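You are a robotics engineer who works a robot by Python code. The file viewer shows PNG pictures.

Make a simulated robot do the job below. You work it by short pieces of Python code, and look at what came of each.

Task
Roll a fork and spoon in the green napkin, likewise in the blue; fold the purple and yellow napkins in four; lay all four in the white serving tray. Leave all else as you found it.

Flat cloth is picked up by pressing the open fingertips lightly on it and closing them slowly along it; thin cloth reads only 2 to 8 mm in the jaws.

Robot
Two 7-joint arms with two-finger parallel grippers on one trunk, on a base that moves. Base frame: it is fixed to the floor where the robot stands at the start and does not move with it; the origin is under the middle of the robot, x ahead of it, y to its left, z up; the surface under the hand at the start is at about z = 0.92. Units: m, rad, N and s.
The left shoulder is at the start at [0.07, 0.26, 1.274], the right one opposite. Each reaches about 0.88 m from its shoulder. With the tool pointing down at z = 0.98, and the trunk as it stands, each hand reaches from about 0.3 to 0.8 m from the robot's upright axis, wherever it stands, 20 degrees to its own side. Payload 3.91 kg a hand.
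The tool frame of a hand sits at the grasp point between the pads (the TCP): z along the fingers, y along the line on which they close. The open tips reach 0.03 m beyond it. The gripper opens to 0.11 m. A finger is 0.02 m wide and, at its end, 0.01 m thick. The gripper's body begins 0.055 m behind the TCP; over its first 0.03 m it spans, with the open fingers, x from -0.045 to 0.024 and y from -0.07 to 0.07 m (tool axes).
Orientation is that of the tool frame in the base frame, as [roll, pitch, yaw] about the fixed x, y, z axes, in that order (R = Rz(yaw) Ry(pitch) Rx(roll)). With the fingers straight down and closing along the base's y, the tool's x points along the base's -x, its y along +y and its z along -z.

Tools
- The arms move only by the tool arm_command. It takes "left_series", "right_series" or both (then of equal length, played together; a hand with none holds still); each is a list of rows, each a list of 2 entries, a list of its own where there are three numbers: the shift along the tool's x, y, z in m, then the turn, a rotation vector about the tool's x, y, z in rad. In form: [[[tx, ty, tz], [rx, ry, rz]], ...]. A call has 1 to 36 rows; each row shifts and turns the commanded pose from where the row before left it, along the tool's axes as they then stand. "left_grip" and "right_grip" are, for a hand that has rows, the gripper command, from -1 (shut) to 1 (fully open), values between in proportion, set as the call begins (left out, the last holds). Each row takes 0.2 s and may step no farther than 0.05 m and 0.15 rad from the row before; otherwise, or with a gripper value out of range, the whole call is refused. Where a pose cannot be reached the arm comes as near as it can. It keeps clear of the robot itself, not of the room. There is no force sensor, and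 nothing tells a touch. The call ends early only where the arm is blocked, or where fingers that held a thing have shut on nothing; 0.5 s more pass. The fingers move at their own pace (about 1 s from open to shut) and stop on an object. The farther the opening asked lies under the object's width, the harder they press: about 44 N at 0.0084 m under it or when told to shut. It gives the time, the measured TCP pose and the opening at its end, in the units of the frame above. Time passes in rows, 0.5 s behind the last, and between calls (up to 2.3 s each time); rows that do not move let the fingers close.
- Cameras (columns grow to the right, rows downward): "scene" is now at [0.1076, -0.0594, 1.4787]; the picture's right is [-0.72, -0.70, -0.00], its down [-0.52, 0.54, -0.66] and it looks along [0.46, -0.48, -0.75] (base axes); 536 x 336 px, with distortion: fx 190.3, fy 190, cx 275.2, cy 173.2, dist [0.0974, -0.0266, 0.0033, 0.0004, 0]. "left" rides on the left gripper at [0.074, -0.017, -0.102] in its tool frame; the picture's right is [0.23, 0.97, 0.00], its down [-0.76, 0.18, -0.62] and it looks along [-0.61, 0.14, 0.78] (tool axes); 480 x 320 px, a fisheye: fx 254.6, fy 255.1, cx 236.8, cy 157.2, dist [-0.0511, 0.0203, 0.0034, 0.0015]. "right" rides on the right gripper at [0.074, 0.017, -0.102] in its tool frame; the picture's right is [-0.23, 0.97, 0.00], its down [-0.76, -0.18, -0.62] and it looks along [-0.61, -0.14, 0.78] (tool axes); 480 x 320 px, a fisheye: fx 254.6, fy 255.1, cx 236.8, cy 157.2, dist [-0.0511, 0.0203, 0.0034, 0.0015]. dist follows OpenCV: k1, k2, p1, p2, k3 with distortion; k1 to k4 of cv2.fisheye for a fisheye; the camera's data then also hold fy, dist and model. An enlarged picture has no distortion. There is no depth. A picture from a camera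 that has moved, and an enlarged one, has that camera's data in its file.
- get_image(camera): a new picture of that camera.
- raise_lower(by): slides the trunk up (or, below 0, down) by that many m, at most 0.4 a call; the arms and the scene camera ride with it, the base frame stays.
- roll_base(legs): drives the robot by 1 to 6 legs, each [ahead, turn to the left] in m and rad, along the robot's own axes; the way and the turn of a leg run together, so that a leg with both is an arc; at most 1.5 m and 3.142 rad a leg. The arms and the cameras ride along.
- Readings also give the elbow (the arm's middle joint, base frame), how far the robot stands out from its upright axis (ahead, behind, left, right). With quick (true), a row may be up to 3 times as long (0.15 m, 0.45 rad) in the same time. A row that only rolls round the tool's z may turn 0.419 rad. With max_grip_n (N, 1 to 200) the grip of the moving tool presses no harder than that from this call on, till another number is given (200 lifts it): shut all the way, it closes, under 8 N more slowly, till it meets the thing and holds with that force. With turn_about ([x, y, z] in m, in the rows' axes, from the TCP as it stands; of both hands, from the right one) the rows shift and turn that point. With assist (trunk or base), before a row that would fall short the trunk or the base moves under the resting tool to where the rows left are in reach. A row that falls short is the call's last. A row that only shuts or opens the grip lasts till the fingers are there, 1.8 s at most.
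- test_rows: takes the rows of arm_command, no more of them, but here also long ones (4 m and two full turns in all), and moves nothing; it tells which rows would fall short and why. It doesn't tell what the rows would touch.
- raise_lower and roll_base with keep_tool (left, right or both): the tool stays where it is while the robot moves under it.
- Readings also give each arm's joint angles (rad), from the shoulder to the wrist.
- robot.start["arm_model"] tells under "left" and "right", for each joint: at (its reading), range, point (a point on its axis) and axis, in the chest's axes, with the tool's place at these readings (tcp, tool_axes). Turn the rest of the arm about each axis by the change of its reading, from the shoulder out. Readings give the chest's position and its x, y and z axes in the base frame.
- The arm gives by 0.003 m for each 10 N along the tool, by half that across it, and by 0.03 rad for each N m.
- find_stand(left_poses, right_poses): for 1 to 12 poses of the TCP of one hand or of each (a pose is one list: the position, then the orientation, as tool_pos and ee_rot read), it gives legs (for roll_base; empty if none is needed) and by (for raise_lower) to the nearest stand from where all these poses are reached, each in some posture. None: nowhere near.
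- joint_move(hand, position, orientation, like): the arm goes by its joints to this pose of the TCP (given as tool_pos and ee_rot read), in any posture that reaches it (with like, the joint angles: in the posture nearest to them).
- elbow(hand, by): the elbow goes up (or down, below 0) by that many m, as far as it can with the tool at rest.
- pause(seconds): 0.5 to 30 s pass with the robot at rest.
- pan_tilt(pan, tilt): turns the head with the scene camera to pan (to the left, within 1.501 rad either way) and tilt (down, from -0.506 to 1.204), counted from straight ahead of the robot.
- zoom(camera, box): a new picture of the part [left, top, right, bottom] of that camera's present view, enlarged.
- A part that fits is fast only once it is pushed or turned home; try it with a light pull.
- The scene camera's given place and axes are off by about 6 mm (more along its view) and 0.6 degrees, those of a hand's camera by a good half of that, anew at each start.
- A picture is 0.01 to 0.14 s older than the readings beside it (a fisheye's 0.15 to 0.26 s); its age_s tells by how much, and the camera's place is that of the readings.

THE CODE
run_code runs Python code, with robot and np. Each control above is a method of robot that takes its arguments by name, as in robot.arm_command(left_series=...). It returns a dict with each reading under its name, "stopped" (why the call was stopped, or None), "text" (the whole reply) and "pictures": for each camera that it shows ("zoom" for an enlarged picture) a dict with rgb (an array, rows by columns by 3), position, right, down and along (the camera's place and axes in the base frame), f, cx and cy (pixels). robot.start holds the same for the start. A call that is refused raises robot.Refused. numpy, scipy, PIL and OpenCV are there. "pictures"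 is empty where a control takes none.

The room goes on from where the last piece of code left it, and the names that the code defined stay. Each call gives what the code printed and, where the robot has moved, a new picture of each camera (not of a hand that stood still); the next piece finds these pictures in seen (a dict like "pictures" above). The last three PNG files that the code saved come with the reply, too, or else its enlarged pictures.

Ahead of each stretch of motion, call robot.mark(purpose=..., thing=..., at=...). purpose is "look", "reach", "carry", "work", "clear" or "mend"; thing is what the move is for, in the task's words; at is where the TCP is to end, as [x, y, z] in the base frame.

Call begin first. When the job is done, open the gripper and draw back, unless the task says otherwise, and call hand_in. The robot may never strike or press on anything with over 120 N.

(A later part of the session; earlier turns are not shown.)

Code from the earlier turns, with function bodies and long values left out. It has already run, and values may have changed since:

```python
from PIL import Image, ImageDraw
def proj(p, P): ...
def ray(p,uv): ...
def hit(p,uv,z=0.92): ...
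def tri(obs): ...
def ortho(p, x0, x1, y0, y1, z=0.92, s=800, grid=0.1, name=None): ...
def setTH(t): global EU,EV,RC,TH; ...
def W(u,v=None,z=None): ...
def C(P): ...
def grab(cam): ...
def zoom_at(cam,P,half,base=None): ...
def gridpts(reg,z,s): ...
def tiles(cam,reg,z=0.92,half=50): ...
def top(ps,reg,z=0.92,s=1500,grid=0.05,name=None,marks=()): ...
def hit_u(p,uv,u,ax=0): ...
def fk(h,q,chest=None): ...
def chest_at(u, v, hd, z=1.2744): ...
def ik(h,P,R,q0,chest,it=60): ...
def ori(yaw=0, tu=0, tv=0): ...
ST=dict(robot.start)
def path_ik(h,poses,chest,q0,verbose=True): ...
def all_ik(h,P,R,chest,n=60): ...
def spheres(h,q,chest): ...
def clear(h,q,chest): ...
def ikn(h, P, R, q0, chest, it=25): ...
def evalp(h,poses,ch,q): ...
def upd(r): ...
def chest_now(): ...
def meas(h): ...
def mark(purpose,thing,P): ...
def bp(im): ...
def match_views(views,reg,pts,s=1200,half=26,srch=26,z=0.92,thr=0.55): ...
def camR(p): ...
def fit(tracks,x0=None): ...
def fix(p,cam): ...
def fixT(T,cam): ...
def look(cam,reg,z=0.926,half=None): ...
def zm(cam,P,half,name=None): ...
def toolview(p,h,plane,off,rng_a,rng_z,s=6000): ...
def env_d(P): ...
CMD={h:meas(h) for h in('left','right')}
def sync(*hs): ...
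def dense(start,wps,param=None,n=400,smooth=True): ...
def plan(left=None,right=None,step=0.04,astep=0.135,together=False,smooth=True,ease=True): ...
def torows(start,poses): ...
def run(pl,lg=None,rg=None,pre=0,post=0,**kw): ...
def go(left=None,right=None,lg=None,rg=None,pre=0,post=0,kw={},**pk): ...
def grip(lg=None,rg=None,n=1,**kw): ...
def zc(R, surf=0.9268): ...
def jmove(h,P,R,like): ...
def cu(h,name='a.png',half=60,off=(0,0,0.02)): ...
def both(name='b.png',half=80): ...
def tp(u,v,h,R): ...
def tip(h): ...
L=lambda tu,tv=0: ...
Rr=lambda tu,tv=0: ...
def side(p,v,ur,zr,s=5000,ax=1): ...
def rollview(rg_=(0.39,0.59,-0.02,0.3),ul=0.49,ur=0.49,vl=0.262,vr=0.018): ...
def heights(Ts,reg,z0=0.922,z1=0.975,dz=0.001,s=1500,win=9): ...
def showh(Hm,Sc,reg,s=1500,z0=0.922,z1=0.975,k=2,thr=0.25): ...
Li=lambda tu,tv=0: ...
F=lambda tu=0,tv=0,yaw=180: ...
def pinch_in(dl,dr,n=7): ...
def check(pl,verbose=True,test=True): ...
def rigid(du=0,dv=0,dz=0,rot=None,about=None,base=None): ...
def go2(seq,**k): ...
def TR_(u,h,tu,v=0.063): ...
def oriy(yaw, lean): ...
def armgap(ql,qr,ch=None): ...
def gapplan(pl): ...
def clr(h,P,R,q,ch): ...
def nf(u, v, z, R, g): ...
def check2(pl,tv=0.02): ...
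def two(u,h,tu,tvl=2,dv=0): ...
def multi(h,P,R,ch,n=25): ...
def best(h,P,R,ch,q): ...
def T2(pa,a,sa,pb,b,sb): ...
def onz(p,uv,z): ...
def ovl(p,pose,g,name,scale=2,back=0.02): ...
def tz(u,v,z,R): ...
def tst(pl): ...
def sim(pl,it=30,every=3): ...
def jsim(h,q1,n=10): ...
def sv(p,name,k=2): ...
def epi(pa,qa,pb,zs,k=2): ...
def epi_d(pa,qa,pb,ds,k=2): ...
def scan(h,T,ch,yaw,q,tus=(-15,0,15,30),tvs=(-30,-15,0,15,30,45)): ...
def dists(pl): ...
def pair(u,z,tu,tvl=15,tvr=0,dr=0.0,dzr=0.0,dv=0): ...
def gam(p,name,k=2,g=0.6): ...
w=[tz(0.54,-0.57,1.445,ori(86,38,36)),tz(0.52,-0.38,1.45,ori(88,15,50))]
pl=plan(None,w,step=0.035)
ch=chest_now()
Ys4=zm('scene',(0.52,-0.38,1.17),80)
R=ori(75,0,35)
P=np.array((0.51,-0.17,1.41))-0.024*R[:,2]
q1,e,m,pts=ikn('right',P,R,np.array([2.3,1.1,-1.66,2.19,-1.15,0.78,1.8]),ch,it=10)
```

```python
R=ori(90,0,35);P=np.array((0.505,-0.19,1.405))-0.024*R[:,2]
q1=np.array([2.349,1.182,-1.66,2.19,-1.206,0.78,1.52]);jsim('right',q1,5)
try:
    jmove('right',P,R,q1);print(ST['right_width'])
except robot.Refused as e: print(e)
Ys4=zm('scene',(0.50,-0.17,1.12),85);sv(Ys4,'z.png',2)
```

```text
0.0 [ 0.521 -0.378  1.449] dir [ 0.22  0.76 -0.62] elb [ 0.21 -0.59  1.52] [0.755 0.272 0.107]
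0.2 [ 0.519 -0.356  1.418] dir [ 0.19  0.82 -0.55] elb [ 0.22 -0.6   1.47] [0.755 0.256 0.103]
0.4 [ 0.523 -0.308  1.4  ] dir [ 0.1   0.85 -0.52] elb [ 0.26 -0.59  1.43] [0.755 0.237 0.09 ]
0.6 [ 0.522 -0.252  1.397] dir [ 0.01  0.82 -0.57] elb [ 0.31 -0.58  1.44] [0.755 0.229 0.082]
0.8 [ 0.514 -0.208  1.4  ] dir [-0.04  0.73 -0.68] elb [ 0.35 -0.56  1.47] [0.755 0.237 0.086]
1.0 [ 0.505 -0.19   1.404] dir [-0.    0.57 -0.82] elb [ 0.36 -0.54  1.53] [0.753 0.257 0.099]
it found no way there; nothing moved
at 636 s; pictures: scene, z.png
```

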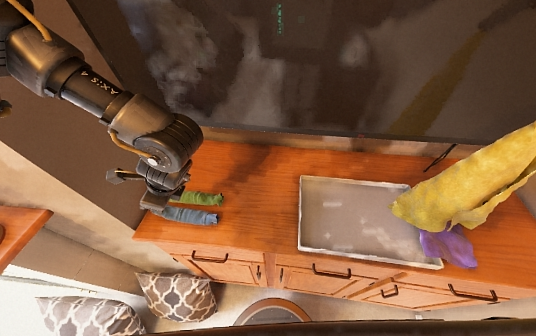

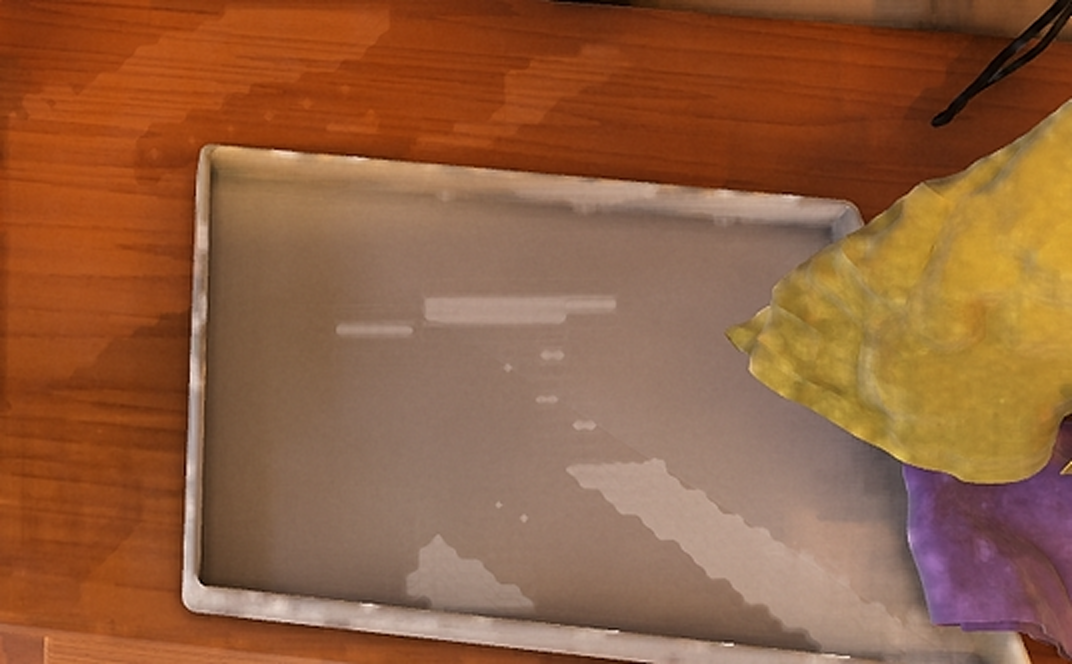

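```python
w=[tz(0.51,-0.17,1.41,ori(75,0,35)),tz(0.47,-0.025,1.30,Rr(-10,10)),tz(0.365,-0.025,1.21,Rr(-15,-8)),tz(0.62,-0.02,1.055,Rr(30,8)),tz(0.446,-0.017,0.98,Rr(12,15))]
pl=plan(None,w,step=0.045);tst(pl)
def jmin(h,q1,n=12):
    ch=chest_now();q0=np.array(ST[h+'_joint angles']);c=[];z=[]
    for s in np.linspace(0,1,n+1):
        q=q0+(q1-q0)*s;P,R,pts,axs=fk(h,q,ch);c.append(clear(h,q,ch)[:3].min());z.append(P[2])
    return min(c),min(z)
ch=chest_now()
for T,R in [((0.50,-0.22,1.40),ori(75,0,42)),((0.50,-0.25,1.40),ori(80,0,45)),((0.51,-0.15,1.39),ori(75,0,30)),((0.50,-0.20,1.37),ori(80,0,38))]:
    P=np.array(T)-0.024*R[:,2]
    q1,e,m,pts=ikn('right',P,R,np.array([2.2,1.2,-1.6,2.19,-1.15,0.78,1.6]),ch,it=10);print(T,round(e,4),round(m,2),np.round(q1,2),jmin('right',q1))
```

```text
25 right hand would fall short: row 10, 11, 12, 13, 14, 18, 19, 20, 24 (row 10: joint 2 at its end (1 is at the shoulder); short by 0.037 m and 0.122 rad; another posture of the arm reaches the last pose; with assist the robot looks for a place from which the rows are in reach)
(0.5, -0.22, 1.4) 0.0 0.26 [ 2.29  1.33 -1.6   2.18 -1.21  0.82  1.69] (np.float64(0.09266194821539267), np.float64(1.4108808778891733))
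(0.5, -0.25, 1.4) 0.0 0.19 [ 2.29  1.41 -1.61  2.12 -1.27  0.87  1.47] (np.float64(0.09753947939664256), np.float64(1.4107170327278373))
(0.51, -0.15, 1.39) 0.0 0.29 [ 2.3   1.04 -1.64  2.22 -1.17  0.69  1.91] (np.float64(0.06951658022128895), np.float64(1.4017613311445094))
(0.5, -0.2, 1.37) 0.0 0.26 [ 2.24  1.28 -1.63  2.25 -1.16  0.72  1.66] (np.float64(0.08917429615974728), np.float64(1.388912258086564))
at 636 s; pictures: scene
```

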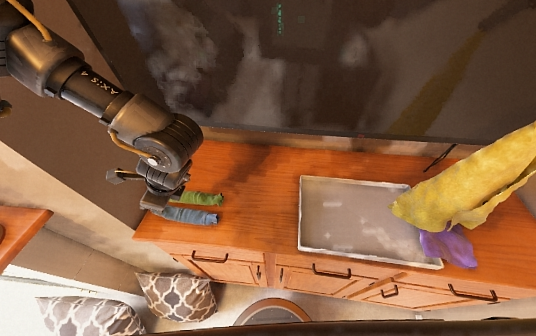

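```python
for T,R in [((0.50,-0.22,1.40),ori(75,0,42)),((0.50,-0.20,1.38),ori(80,0,38)),((0.51,-0.15,1.39),ori(75,0,30)),((0.50,-0.25,1.40),ori(80,0,45))]:
    P=np.array(T)-0.024*R[:,2]
    q1,e,m,pts=ikn('right',P,R,np.array([2.2,1.2,-1.6,2.19,-1.15,0.78,1.6]),ch,it=10)
    try:
        jmove('right',P,R,q1);print('ok',T,ST['right_width']);break
    except robot.Refused as ex: print(T,ex)
```

```text
(0.5, -0.22, 1.4) it found no way there; nothing moved
(0.5, -0.2, 1.38) it found no way there; nothing moved
(0.51, -0.15, 1.39) it found no way there; nothing moved
(0.5, -0.25, 1.4) it found no way there; nothing moved
at 636 s; pictures: scene
```

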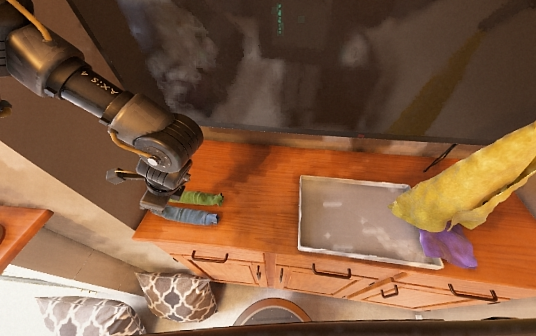

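```python
def ok(pl):
    r=robot.test_rows(**{h+'_series':torows(CMD[h],p[:36]) for h,p in pl.items()});return 'every row is in reach' in r['text'],r['text'][:150]
tail=[tz(0.47,-0.025,1.30,Rr(-10,10)),tz(0.365,-0.025,1.21,Rr(-15,-8)),tz(0.446,-0.017,0.98,Rr(12,15))]
for z in (1.41,1.38):
  for tv in (60,75,88):
    for tu in (0,-20):
      for yaw in (75,):
        w=[tz(0.52,-0.30,z,ori(80,tu*0.7,tv)),tz(0.51,-0.17,z,ori(yaw,tu,tv-15))]+tail
        pl=plan(None,w,step=0.048,astep=0.145);print(z,tv,tu,len(pl['right']),ok(pl))
```

```text
1.41 60 0 20 (False, 'right hand would fall short: row 11, 12, 13, 14, 15, 16, 17, 18, 19, 20 (row 11: joint 2 at its end (1 is at the shoulder); short by 0.025 m and 0.105')
1.41 60 -20 21 (False, 'right hand would fall short: row 12, 13, 14, 15, 16, 18, 19, 20, 21 (row 12: joint 2 at its end (1 is at the shoulder); short by 0.02 m and 0.087 rad;')
1.41 75 0 22 (True, 'every row is in reach')
1.41 75 -20 24 (False, 'right hand would fall short: row 15, 16, 17, 18, 19, 20, 21, 22, 23, 24 (row 15: joint 2 at its end (1 is at the shoulder); short by 0.02 m and 0.122 ')
1.41 88 0 25 (True, 'every row is in reach')
1.41 88 -20 26 (True, 'every row is in reach')
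1.38 60 0 20 (False, 'right hand would fall short: row 11, 12, 13, 14, 15, 16, 17, 18, 19, 20 (row 11: joint 2 at its end (1 is at the shoulder); short by 0.023 m and 0.105')
1.38 60 -20 21 (False, 'right hand would fall short: row 12, 13, 14, 15, 16, 18, 19, 20, 21 (row 12: joint 2 at its end (1 is at the shoulder); short by 0.018 m and 0.087 rad')
1.38 75 0 22 (True, 'every row is in reach')
1.38 75 -20 24 (False, 'right hand would fall short: row 15, 16, 17, 18, 19, 20, 21, 22, 23, 24 (row 15: joint 2 at its end (1 is at the shoulder); short by 0.017 m and 0.122')
1.38 88 0 25 (True, 'every row is in reach')
1.38 88 -20 26 (True, 'every row is in reach')
at 636 s; pictures: scene
```

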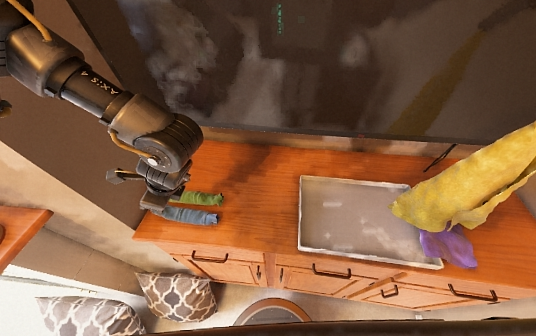

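```python
w=[tz(0.52,-0.30,1.412,ori(85,2,82)),tz(0.515,-0.17,1.41,ori(82,6,62))]
print(ok(plan(None,w+tail,step=0.035)))
pl=plan(None,w,step=0.03,astep=0.11);print(ok(pl));sim(pl,every=4)
if ok(plan(None,w+tail,step=0.035))[0]:
    mark('carry','yellow napkin',w[-1][0]);run(pl);print(ST['right_joint angles'])
    Ys4=zm('scene',(0.50,-0.17,1.12),85);sv(Ys4,'z.png',2)
```

```text
(True, 'every row is in reach')
(True, 'every row is in reach')
r 0 0.000 0.61 [ 0.61  1.96 -0.29  1.85 -0.85  1.11  0.99] elb [ 0.19 -0.58  1.54] wr [ 0.48 -0.54  1.57] [0.75 0.27 0.11]
r 4 0.000 0.58 [ 1.05  1.76 -0.9   1.94 -0.39  1.16  1.39] elb [ 0.21 -0.6   1.46] wr [ 0.51 -0.52  1.46] [0.75 0.26 0.09]
r 8 0.000 0.33 [ 1.16  1.57 -0.75  2.18 -0.65  0.8   1.57] elb [ 0.27 -0.59  1.43] wr [ 0.5  -0.41  1.49] [0.75 0.23 0.09]
r 10 0.000 0.25 [ 1.36  1.41 -0.77  2.27 -0.86  0.65  1.69] elb [ 0.33 -0.58  1.42] wr [ 0.5  -0.36  1.51] [0.75 0.23 0.1 ]
right t638.7 at [ 0.5122 -0.1888  1.4207] dev mm [-0.7  2.4 -0.5] rot [-0.001  0.003  0.004] w 0.0016 elb [ 0.33 -0.58  1.42] cl [0.743 0.229 0.097]
[1.396, 1.408, -0.808, 2.271, -0.848, 0.644, 1.696]
at 639 s; pictures: scene, right, z.png
```

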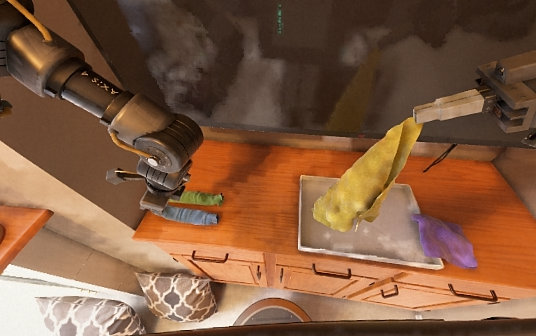

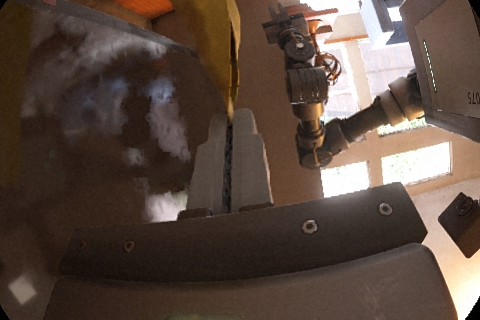

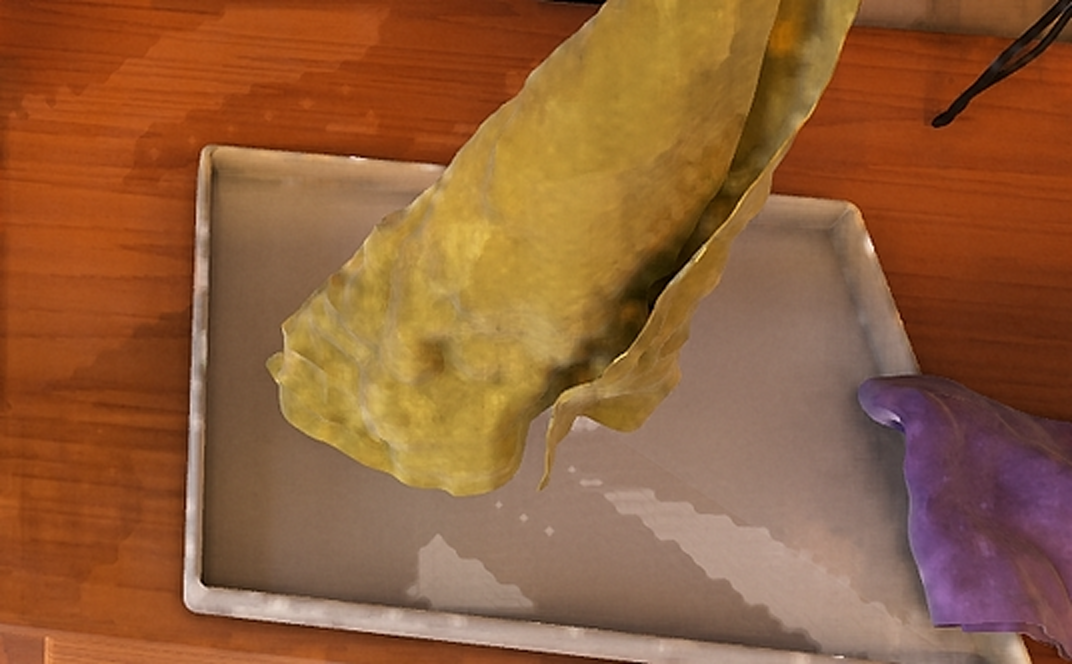

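```python
Ys4=zm('scene',(0.50,-0.17,1.12),85);sv(Ys4,'z.png',2)
print([np.round(onz(Ys4,np.array((541,490))/2,z),3).tolist() for z in (1.05,1.08,1.11,1.14)])
B0=np.array([0.435,-0.16,1.11])
Rl=oriy(298,62);pre=(B0-0.115*Rl[:,2],Rl)
w=[tz(0.47,0.24,1.12,L(5,22)),tz(0.445,0.06,1.12,L(6,-15)),pre]
pl=plan(w,None,step=0.045);check2(pl);sim(pl,every=4);gapplan(pl)
```

```text
[[0.456, -0.18, 1.05], [0.443, -0.168, 1.08], [0.43, -0.157, 1.11], [0.416, -0.145, 1.14]]
left 16 rows; err 0.000 margin 0.18 clear L/R/TV/back [0.088 0.796 0.12  0.362] [ 0 15 12 12] q [ 1.08  0.13 -1.71  2.33 -0.35 -1.11  1.46] elb [0.43 0.36 1.23]
l 0 0.000 0.19 [ 1.98  0.17 -2.38  2.26 -1.27 -0.07  1.77] elb [0.45 0.39 1.55] wr [0.44 0.26 1.31] [0.09 1.04 0.15]
l 4 0.000 0.35 [ 1.98 -0.02 -2.15  2.15 -1.11  0.04  1.9 ] elb [0.46 0.31 1.55] wr [0.45 0.15 1.33] [0.17 0.95 0.14]
l 8 0.000 0.32 [ 1.8   0.06 -1.93  2.2  -0.92 -0.22  1.93] elb [0.47 0.34 1.49] wr [0.42 0.12 1.32] [0.13 0.9  0.13]
l 12 0.000 0.20 [ 1.51  0.09 -1.81  2.31 -0.76 -0.77  2.02] elb [0.48 0.35 1.39] wr [0.36 0.1  1.29] [0.12 0.84 0.12]
l 15 0.000 0.19 [ 1.02  0.13 -1.63  2.33 -0.45 -1.11  1.47] elb [0.42 0.36 1.21] wr [0.31 0.08 1.25] [0.12 0.8  0.18]
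arm gap min 0.216 at row 15, end 0.216
at 642 s; pictures: scene, z.png
```

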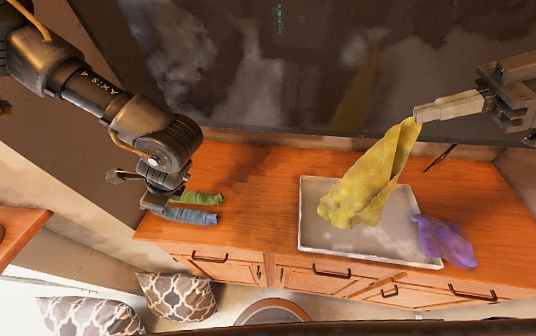

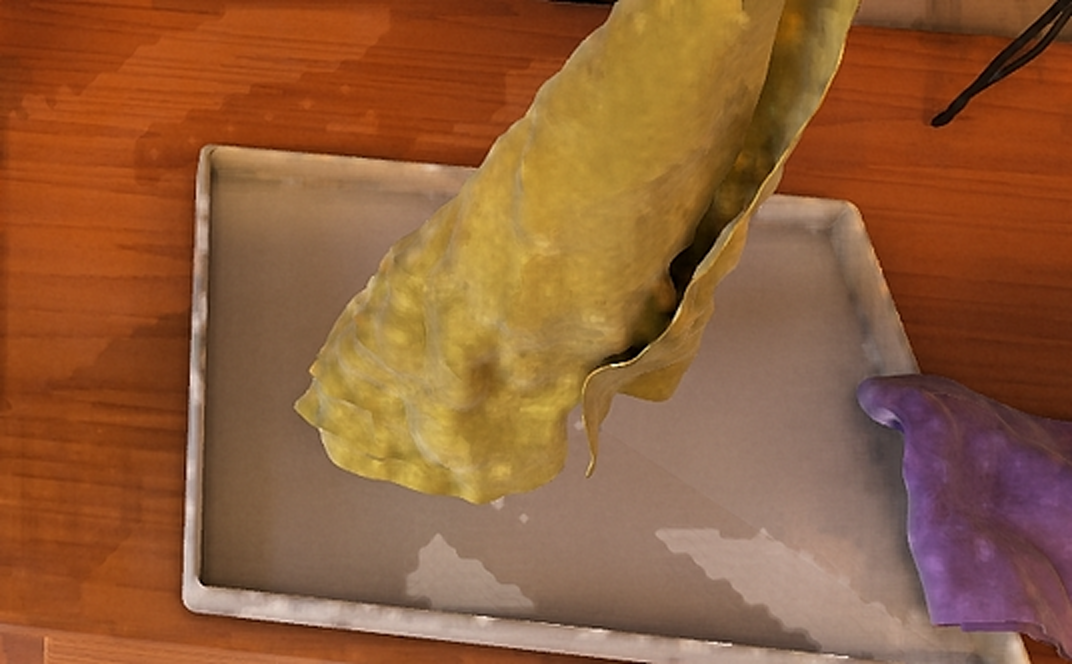

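```python
wr=[tz(0.52,-0.18,1.41,ori(62,3,48)),tz(0.52,-0.19,1.41,ori(42,0,35))]
B0=np.array([0.465,-0.125,1.11])
Rl=oriy(295,62);pre=(B0-0.115*Rl[:,2],Rl)
wl=[tz(0.47,0.24,1.12,L(5,22)),tz(0.46,0.08,1.12,L(6,-13)),pre]
pl=plan(wl,wr,step=0.045);print(ok(pl));sim(pl,every=4);gapplan(pl)
```

```text
(True, 'every row is in reach')
l 0 0.000 0.19 [ 1.98  0.17 -2.38  2.26 -1.27 -0.07  1.77] elb [0.45 0.39 1.55] wr [0.44 0.27 1.31] [0.09 1.04 0.15]
l 4 0.000 0.35 [ 1.98 -0.02 -2.16  2.15 -1.11  0.04  1.89] elb [0.46 0.31 1.55] wr [0.45 0.15 1.33] [0.16 0.95 0.14]
l 8 0.000 0.34 [ 1.8   0.11 -1.94  2.17 -0.92 -0.19  1.87] elb [0.47 0.36 1.49] wr [0.43 0.13 1.32] [0.12 0.92 0.13]
l 12 0.000 0.23 [ 1.49  0.23 -1.78  2.28 -0.71 -0.63  1.83] elb [0.47 0.41 1.38] wr [0.39 0.13 1.29] [0.07 0.87 0.13]
l 15 0.000 0.20 [ 1.09  0.29 -1.61  2.31 -0.43 -0.88  1.43] elb [0.42 0.42 1.24] wr [0.35 0.12 1.25] [0.06 0.83 0.18]
r 0 0.000 0.25 [ 1.46  1.41 -0.87  2.26 -0.86  0.65  1.71] elb [ 0.33 -0.58  1.43] wr [ 0.5  -0.36  1.51] [0.75 0.23 0.1 ]
r 4 0.000 0.29 [ 1.84  1.36 -1.2   2.23 -0.99  0.68  1.89] elb [ 0.34 -0.57  1.46] wr [ 0.5  -0.35  1.54] [0.75 0.23 0.09]
r 8 0.000 0.33 [ 2.18  1.29 -1.53  2.19 -1.06  0.72  2.06] elb [ 0.35 -0.56  1.49] wr [ 0.51 -0.34  1.56] [0.75 0.24 0.09]
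r 12 0.000 0.34 [ 2.36  1.2  -1.72  2.16 -1.12  0.76  2.23] elb [ 0.36 -0.54  1.53] wr [ 0.52 -0.32  1.58] [0.74 0.25 0.09]
r 15 0.000 0.31 [ 2.44  1.15 -1.81  2.13 -1.16  0.79  2.32] elb [ 0.36 -0.53  1.55] wr [ 0.52 -0.31  1.59] [0.74 0.26 0.09]
arm gap min 0.258 at row 15, end 0.258
at 643 s; pictures: scene
```

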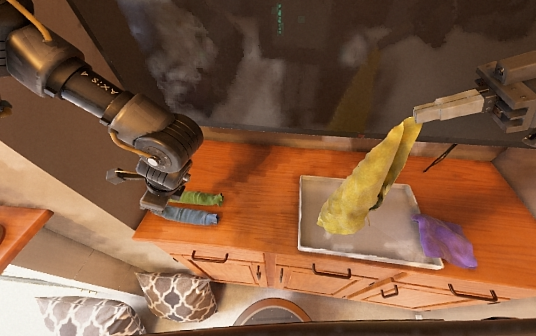

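```python
mark('reach','yellow napkin second corner',B0);run(pl,lg=0.04)
Ys4=zm('scene',(0.50,-0.15,1.11),50);sv(Ys4,'z.png',2);Yl=zm('left',B0,100);sv(Yl,'a.png')
```

```text
left t646.6 at [ 0.4235 -0.0322  1.1638] dev mm [ 1.5  0.8 -0.2] rot [ 0.002  0.    -0.   ] w 0.0398 elb [0.43 0.42 1.27] cl [0.06  0.834 0.166]
right t646.6 at [ 0.5194 -0.2008  1.4287] dev mm [-0.6  2.9 -1. ] rot [-0.    -0.     0.004] w 0.0016 elb [ 0.4  -0.52  1.5 ] cl [0.733 0.269 0.091]
at 647 s; pictures: scene, right, left, z.png, a.png
```

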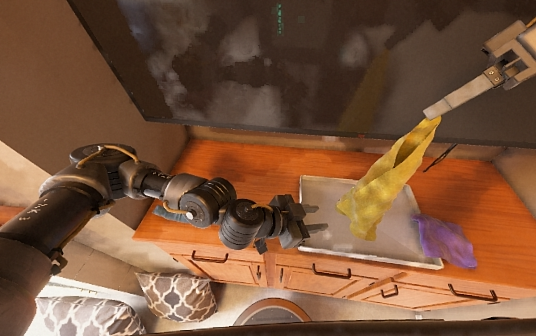

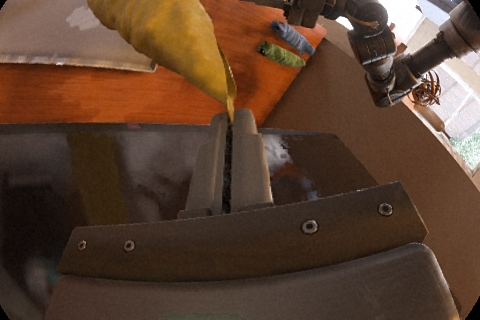

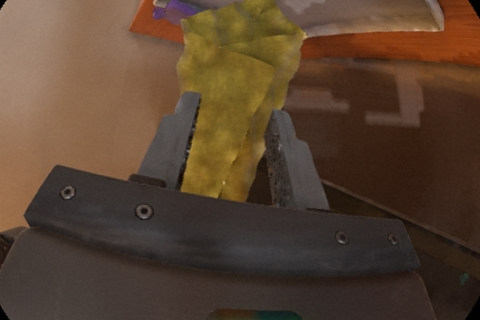

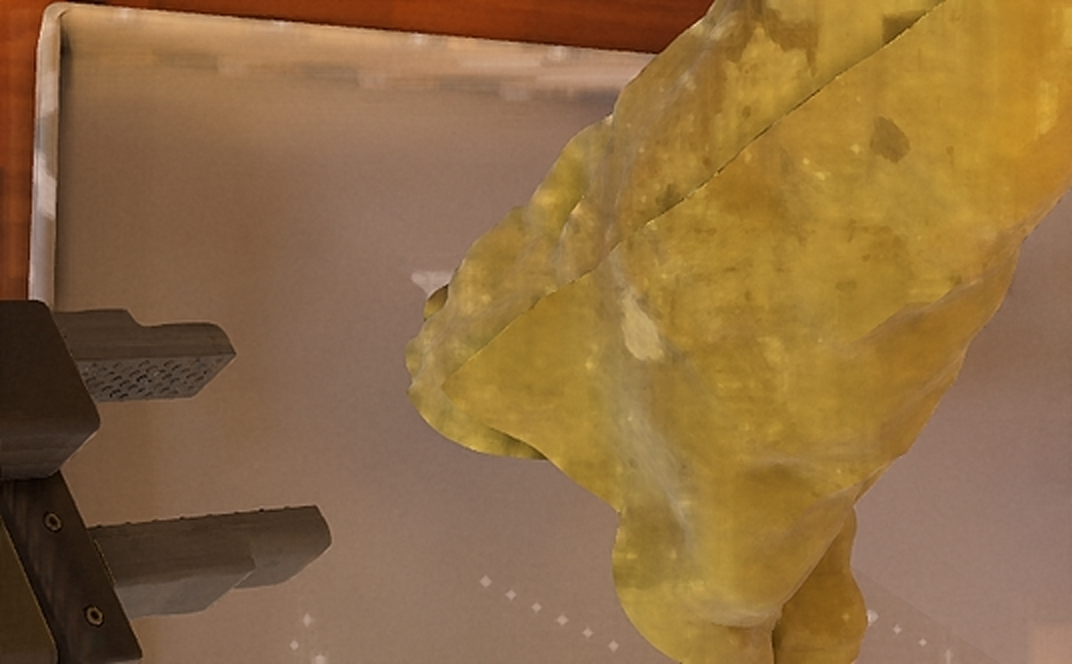

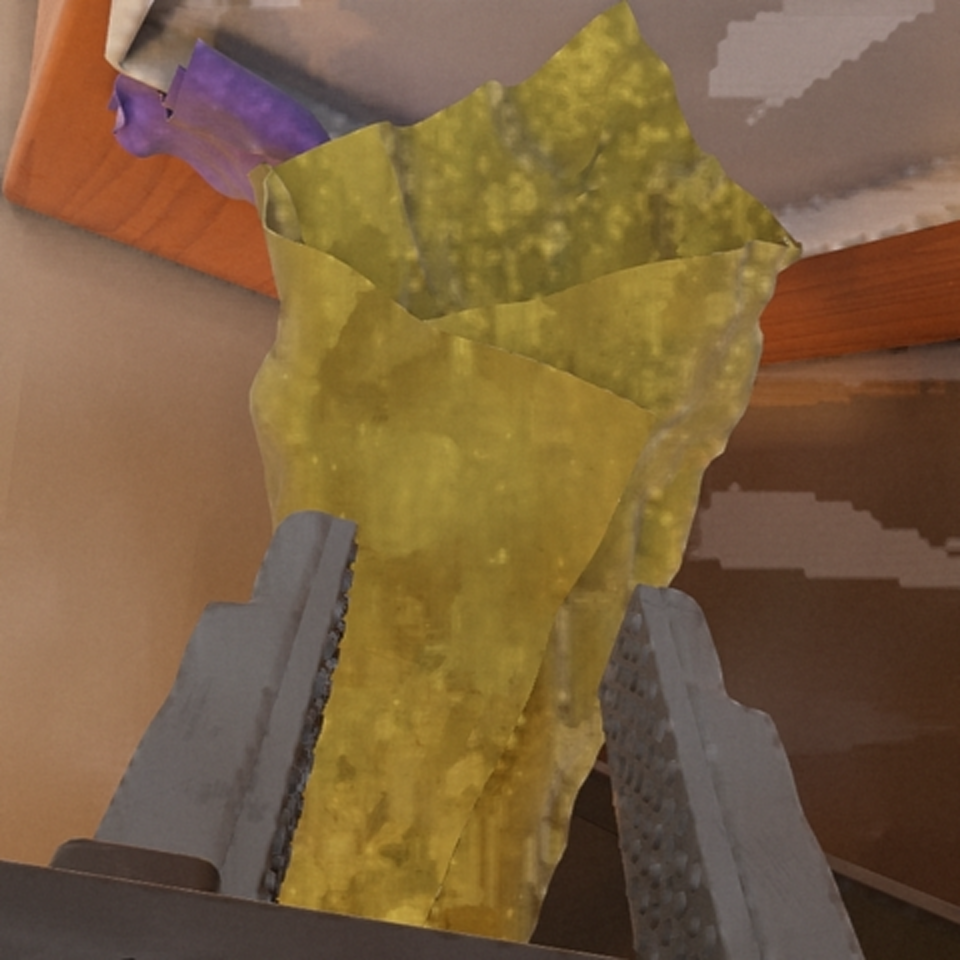

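```python
Ys4=zm('scene',(0.50,-0.15,1.11),50);sv(Ys4,'z.png',2);Yl=zm('left',B0,100);sv(Yl,'a.png')
```

```text
at 649 s; pictures: z.png, a.png
```

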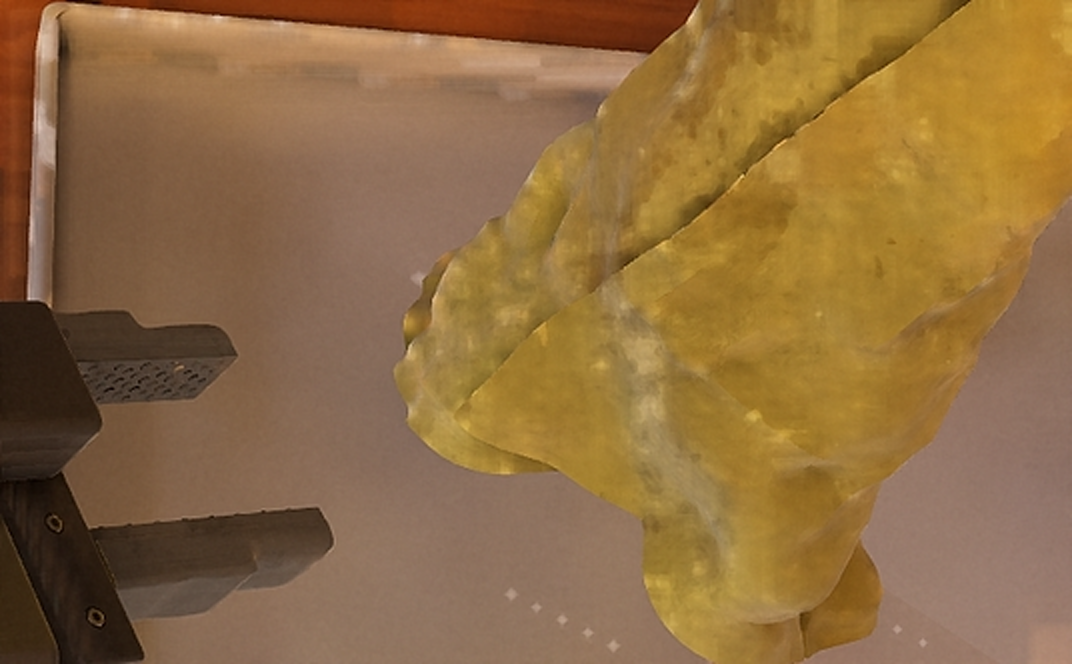

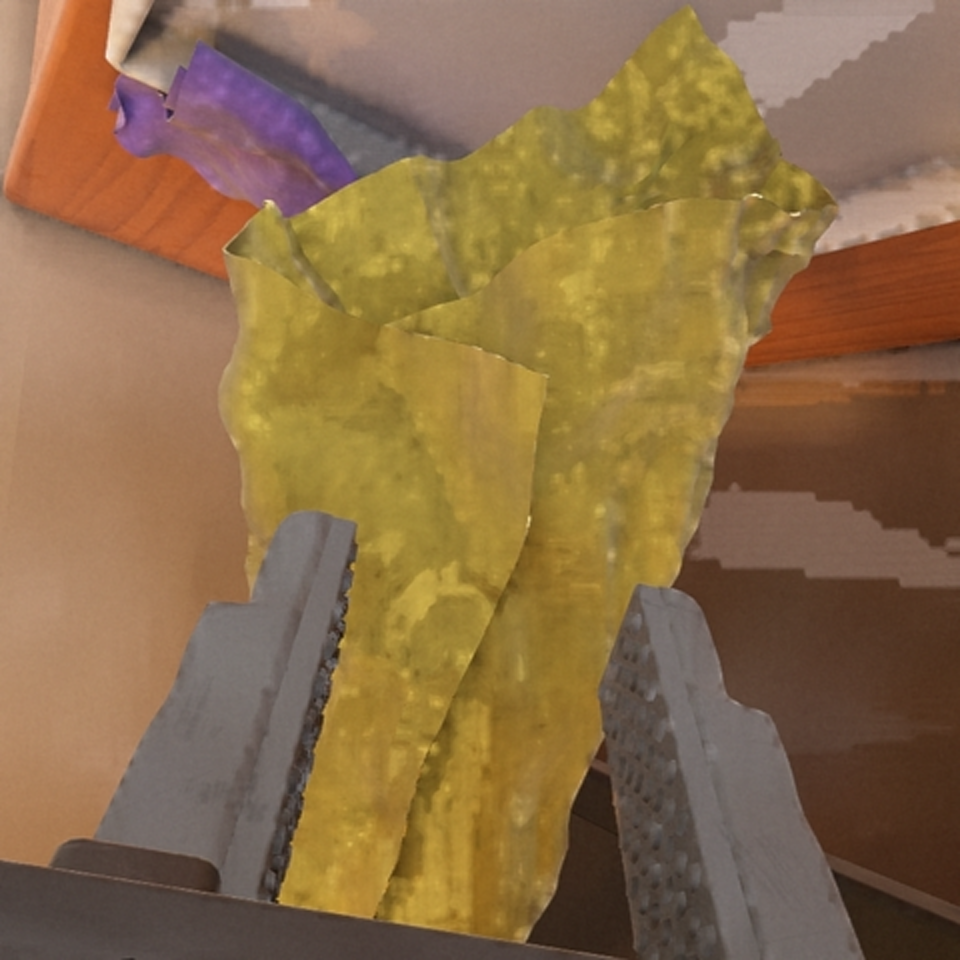

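```python
upd(robot.pause(seconds=6))
Ya=zm('left',B0,100)
upd(robot.pause(seconds=0.5))
Ys4=zm('scene',(0.50,-0.15,1.11),50);sv(Ys4,'z.png',2);Yl=zm('left',B0,100)
Image.fromarray(np.hstack([Ya['rgb'],Yl['rgb']])).save('b.png');sv(Yl,'a.png')
```

```text
at 655 s; pictures: scene, z.png, b.png, a.png
```

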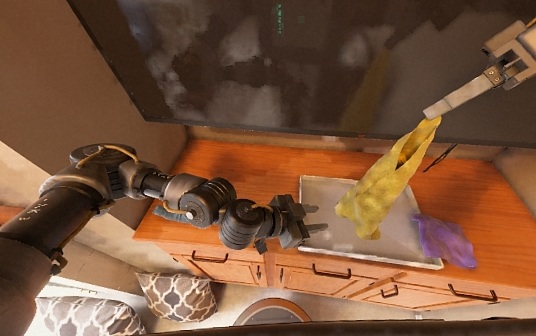

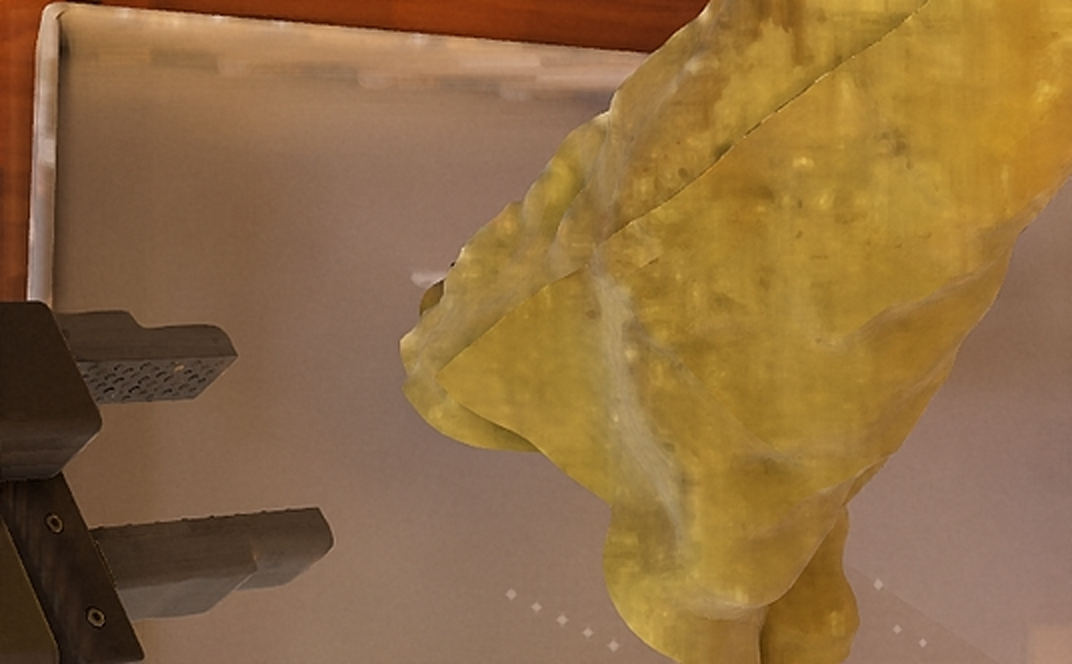

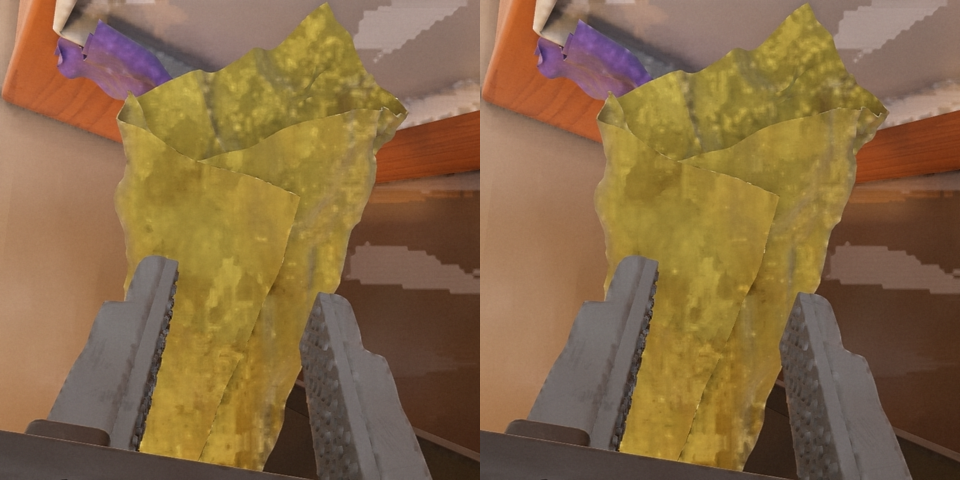

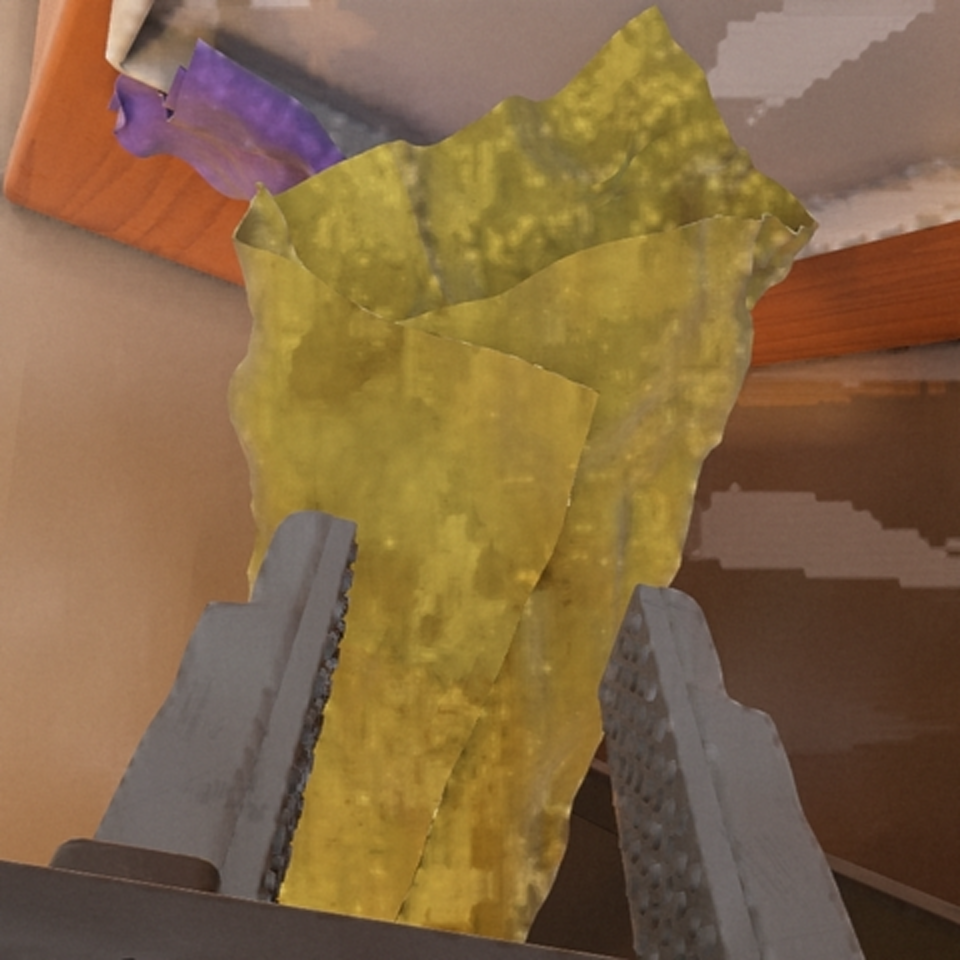

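```python
B=T2(Ys4,(438,375),0.5,Yl,(598,393),0.5);print(np.linalg.norm(B-tip('right')),tip('right'))
for q in [(500,352),(400,322),(570,510),(540,580),(500,297),(600,248),(720,216)]:
    print(q);epi_d(Yl,q,Ys4,np.arange(0.215,0.33,0.02))
```

```text
[ 0.4918 -0.1206  1.0967] [array([0.4, 0.7]), array([0.8, 0.5])]
0.32047978649384784 [ 0.51942888 -0.18756172  1.40893901]
(500, 352)
   [ 0.459 -0.111  1.099] [415. 480.]
   [ 0.468 -0.128  1.094] [471. 462.]
   [ 0.477 -0.145  1.089] [525. 445.]
   [ 0.487 -0.162  1.085] [578. 428.]
   [ 0.496 -0.179  1.08 ] [629. 411.]
   [ 0.505 -0.196  1.076] [679. 395.]
(400, 322)
   [ 0.44  -0.12   1.098] [454. 552.]
   [ 0.447 -0.138  1.093] [514. 539.]
   [ 0.455 -0.156  1.088] [573. 527.]
   [ 0.463 -0.174  1.084] [630. 514.]
   [ 0.47  -0.191  1.079] [686. 503.]
   [ 0.478 -0.209  1.074] [741. 491.]
(570, 510)
   [ 0.479 -0.104  1.126] [407. 363.]
   [ 0.49  -0.12   1.124] [464. 335.]
   [ 0.501 -0.137  1.122] [519. 309.]
   [ 0.513 -0.153  1.12 ] [572. 283.]
   [ 0.524 -0.169  1.117] [624. 257.]
   [ 0.535 -0.186  1.115] [675. 233.]
(540, 580)
   [ 0.477 -0.106  1.141] [434. 342.]
   [ 0.488 -0.123  1.141] [494. 312.]
   [ 0.499 -0.14   1.14 ] [552. 283.]
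   [ 0.51  -0.156  1.14 ] [610. 255.]
   [ 0.521 -0.173  1.139] [666. 227.]
   [ 0.532 -0.19   1.138] [720. 200.]
(500, 297)
   [ 0.456 -0.11   1.089] [403. 505.]
   [ 0.465 -0.127  1.083] [457. 489.]
   [ 0.474 -0.144  1.078] [510. 474.]
   [ 0.483 -0.161  1.073] [561. 459.]
   [ 0.492 -0.178  1.067] [611. 444.]
   [ 0.501 -0.195  1.062] [659. 430.]
(600, 248)
   [ 0.469 -0.098  1.077] [345. 474.]
   [ 0.479 -0.114  1.071] [394. 456.]
   [ 0.489 -0.129  1.064] [440. 439.]
   [ 0.5   -0.145  1.058] [485. 423.]
   [ 0.51  -0.161  1.051] [529. 407.]
   [ 0.52  -0.177  1.044] [571. 392.]
(720, 216)
   [ 0.484 -0.083  1.069] [283. 432.]
   [ 0.496 -0.097  1.061] [326. 412.]
   [ 0.507 -0.112  1.054] [367. 393.]
   [ 0.519 -0.126  1.047] [406. 374.]
   [ 0.531 -0.14   1.039] [444. 356.]
   [ 0.543 -0.155  1.032] [480. 339.]
at 655 s; pictures: none, as the robot has not moved
```

```python
for yaw in (240,248,256):
    Rl=oriy(yaw,66);G=tz(0.4845,-0.134,1.102,Rl);pre=(G[0]-0.045*Rl[:,2],Rl)
    pl=plan([tz(0.475,-0.06,1.135,oriy(270,64)),pre,G],None,step=0.025);print(yaw,ok(pl));sim(pl,every=20);gapplan(pl)
```

```text
240 (True, 'every row is in reach')
l 0 0.000 0.25 [ 1.16  0.31 -1.68  2.26 -0.34 -0.75  1.38] elb [0.43 0.43 1.26] wr [0.37 0.12 1.25] [0.05 0.83 0.17]
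l 9 0.000 0.33 [ 1.28 -0.07 -1.74  1.26 -0.56  0.67  0.84] elb [0.47 0.29 1.3 ] wr [0.58 0.04 1.19] [0.19 0.75 0.04]
arm gap min 0.269 at row 0, end 0.269
248 (True, 'every row is in reach')
l 0 0.000 0.25 [ 1.16  0.31 -1.68  2.26 -0.34 -0.75  1.39] elb [0.43 0.43 1.26] wr [0.37 0.12 1.25] [0.05 0.83 0.17]
l 8 0.000 0.41 [ 1.22  0.01 -1.67  1.4  -0.54  0.46  0.91] elb [0.46 0.32 1.28] wr [0.56 0.05 1.19] [0.16 0.75 0.07]
arm gap min 0.269 at row 0, end 0.273
256 (True, 'every row is in reach')
l 0 0.000 0.25 [ 1.16  0.3  -1.68  2.27 -0.34 -0.76  1.39] elb [0.43 0.43 1.26] wr [0.37 0.12 1.25] [0.05 0.83 0.17]
l 8 0.000 0.47 [ 1.16  0.07 -1.62  1.53 -0.51  0.26  0.97] elb [0.45 0.34 1.26] wr [0.53 0.06 1.19] [0.14 0.76 0.09]
arm gap min 0.268 at row 0, end 0.276
at 655 s; pictures: scene
```

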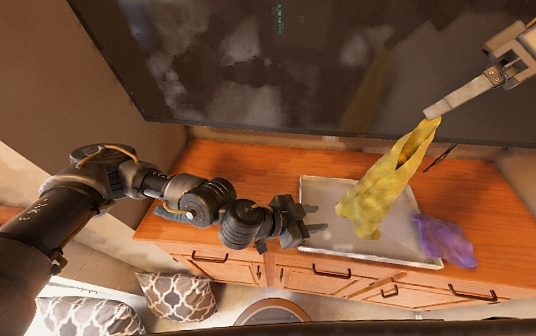

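```python
Rl=oriy(246,66);G=tz(0.4845,-0.134,1.102,Rl);pre=(G[0]-0.042*Rl[:,2],Rl)
pl=plan([tz(0.475,-0.06,1.135,oriy(270,64)),pre],None,step=0.025);check2(pl)
mark('reach','yellow napkin second corner',G[0]);run(pl,lg=0.016);sync('left')
Yl=cu('left',None,55,(0,0,0.04));Ys4=zm('scene',B,26)
ovl(Yl,G,0.017,'a.png');ovl(Ys4,G,0.017,'z.png')
```

```text
left 8 rows; err 0.000 margin 0.25 clear L/R/TV/back [0.041 0.788 0.043 0.284] [2 7 7 7] q [ 1.32  0.07 -1.76  1.42 -0.46  0.58  0.96] elb [0.47 0.34 1.32]
left t657.4 at [ 0.5103 -0.0781  1.1291] dev mm [1.3 0.8 0.3] rot [ 0.001 -0.002 -0.   ] w 0.0158 elb [0.47 0.34 1.32] cl [0.135 0.789 0.042]
at 657 s; pictures: scene, left, a.png, z.png
```

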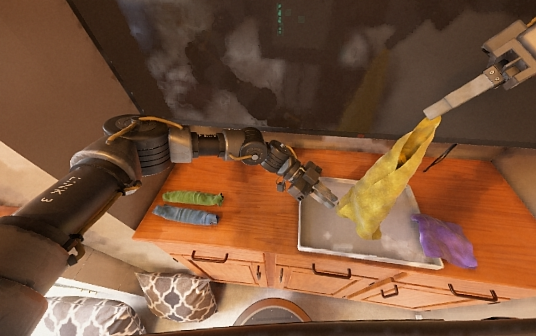

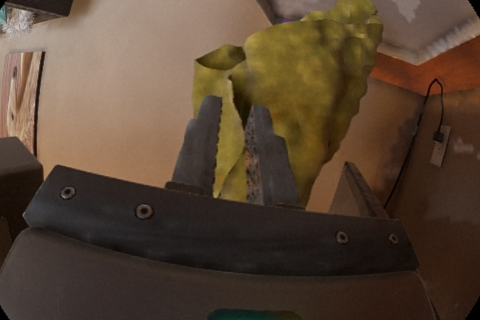

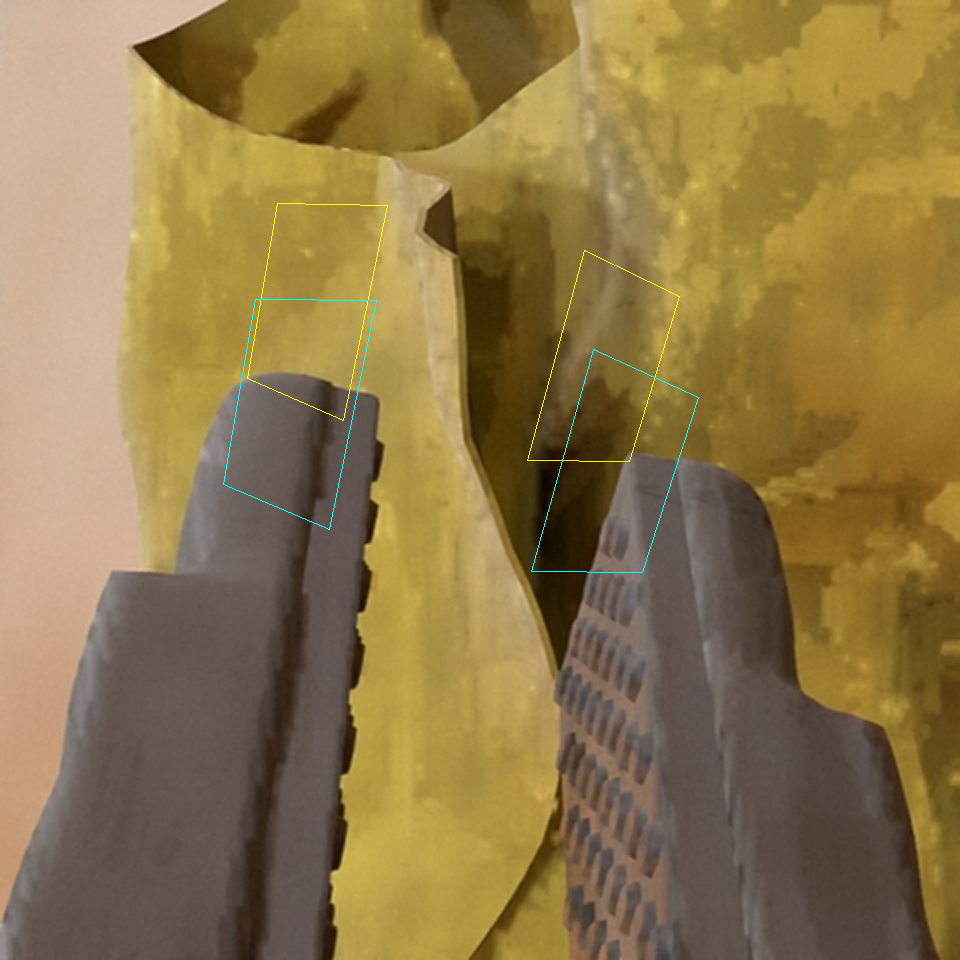

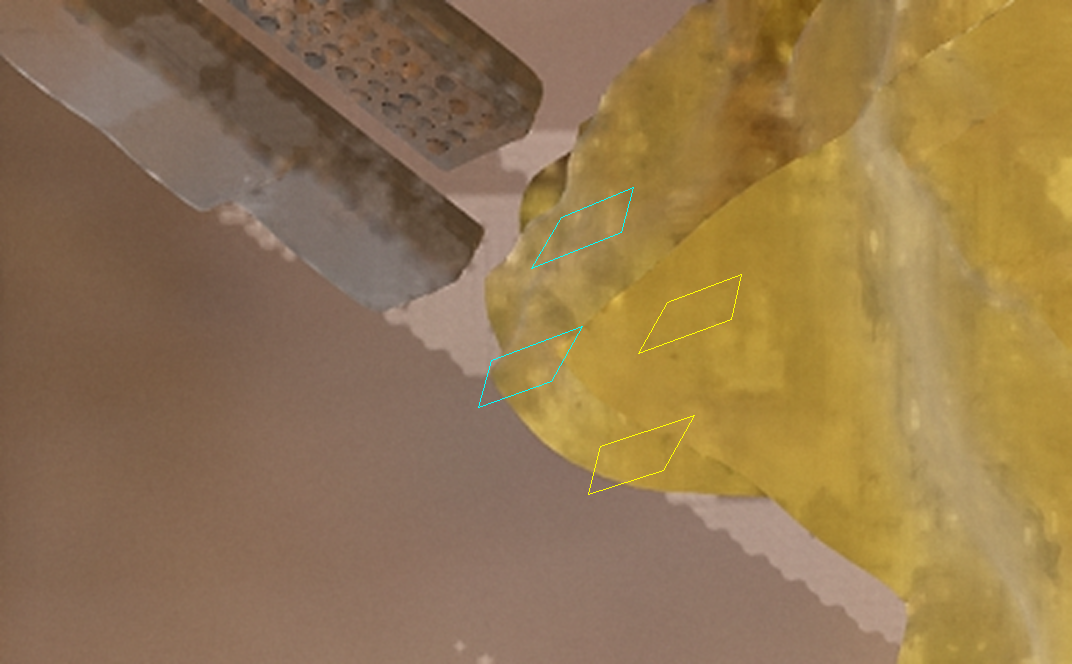

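```python
G=tz(0.485,-0.135,1.1005,Rl)
pl=plan([G],None,step=0.012);check2(pl);run(pl)
Yl=cu('left',None,50,(0,0,0.02));Ys4=zm('scene',B,26);sv(Yl,'a.png',1.5);sv(Ys4,'z.png')
```

```text
left 5 rows; err 0.000 margin 0.38 clear L/R/TV/back [0.139 0.752 0.044 0.285] [0 4 0 0] q [ 1.28 -0.02 -1.79  1.37 -0.42  0.54  0.97] elb [0.47 0.31 1.3 ]
left t658.8 at [ 0.4937 -0.1155  1.1098] dev mm [-0.2 -0.5 -0.5] rot [ 0.001 -0.002  0.002] w 0.0158 elb [0.47 0.31 1.31] cl [0.166 0.752 0.062]
at 659 s; pictures: scene, left, a.png, z.png
```

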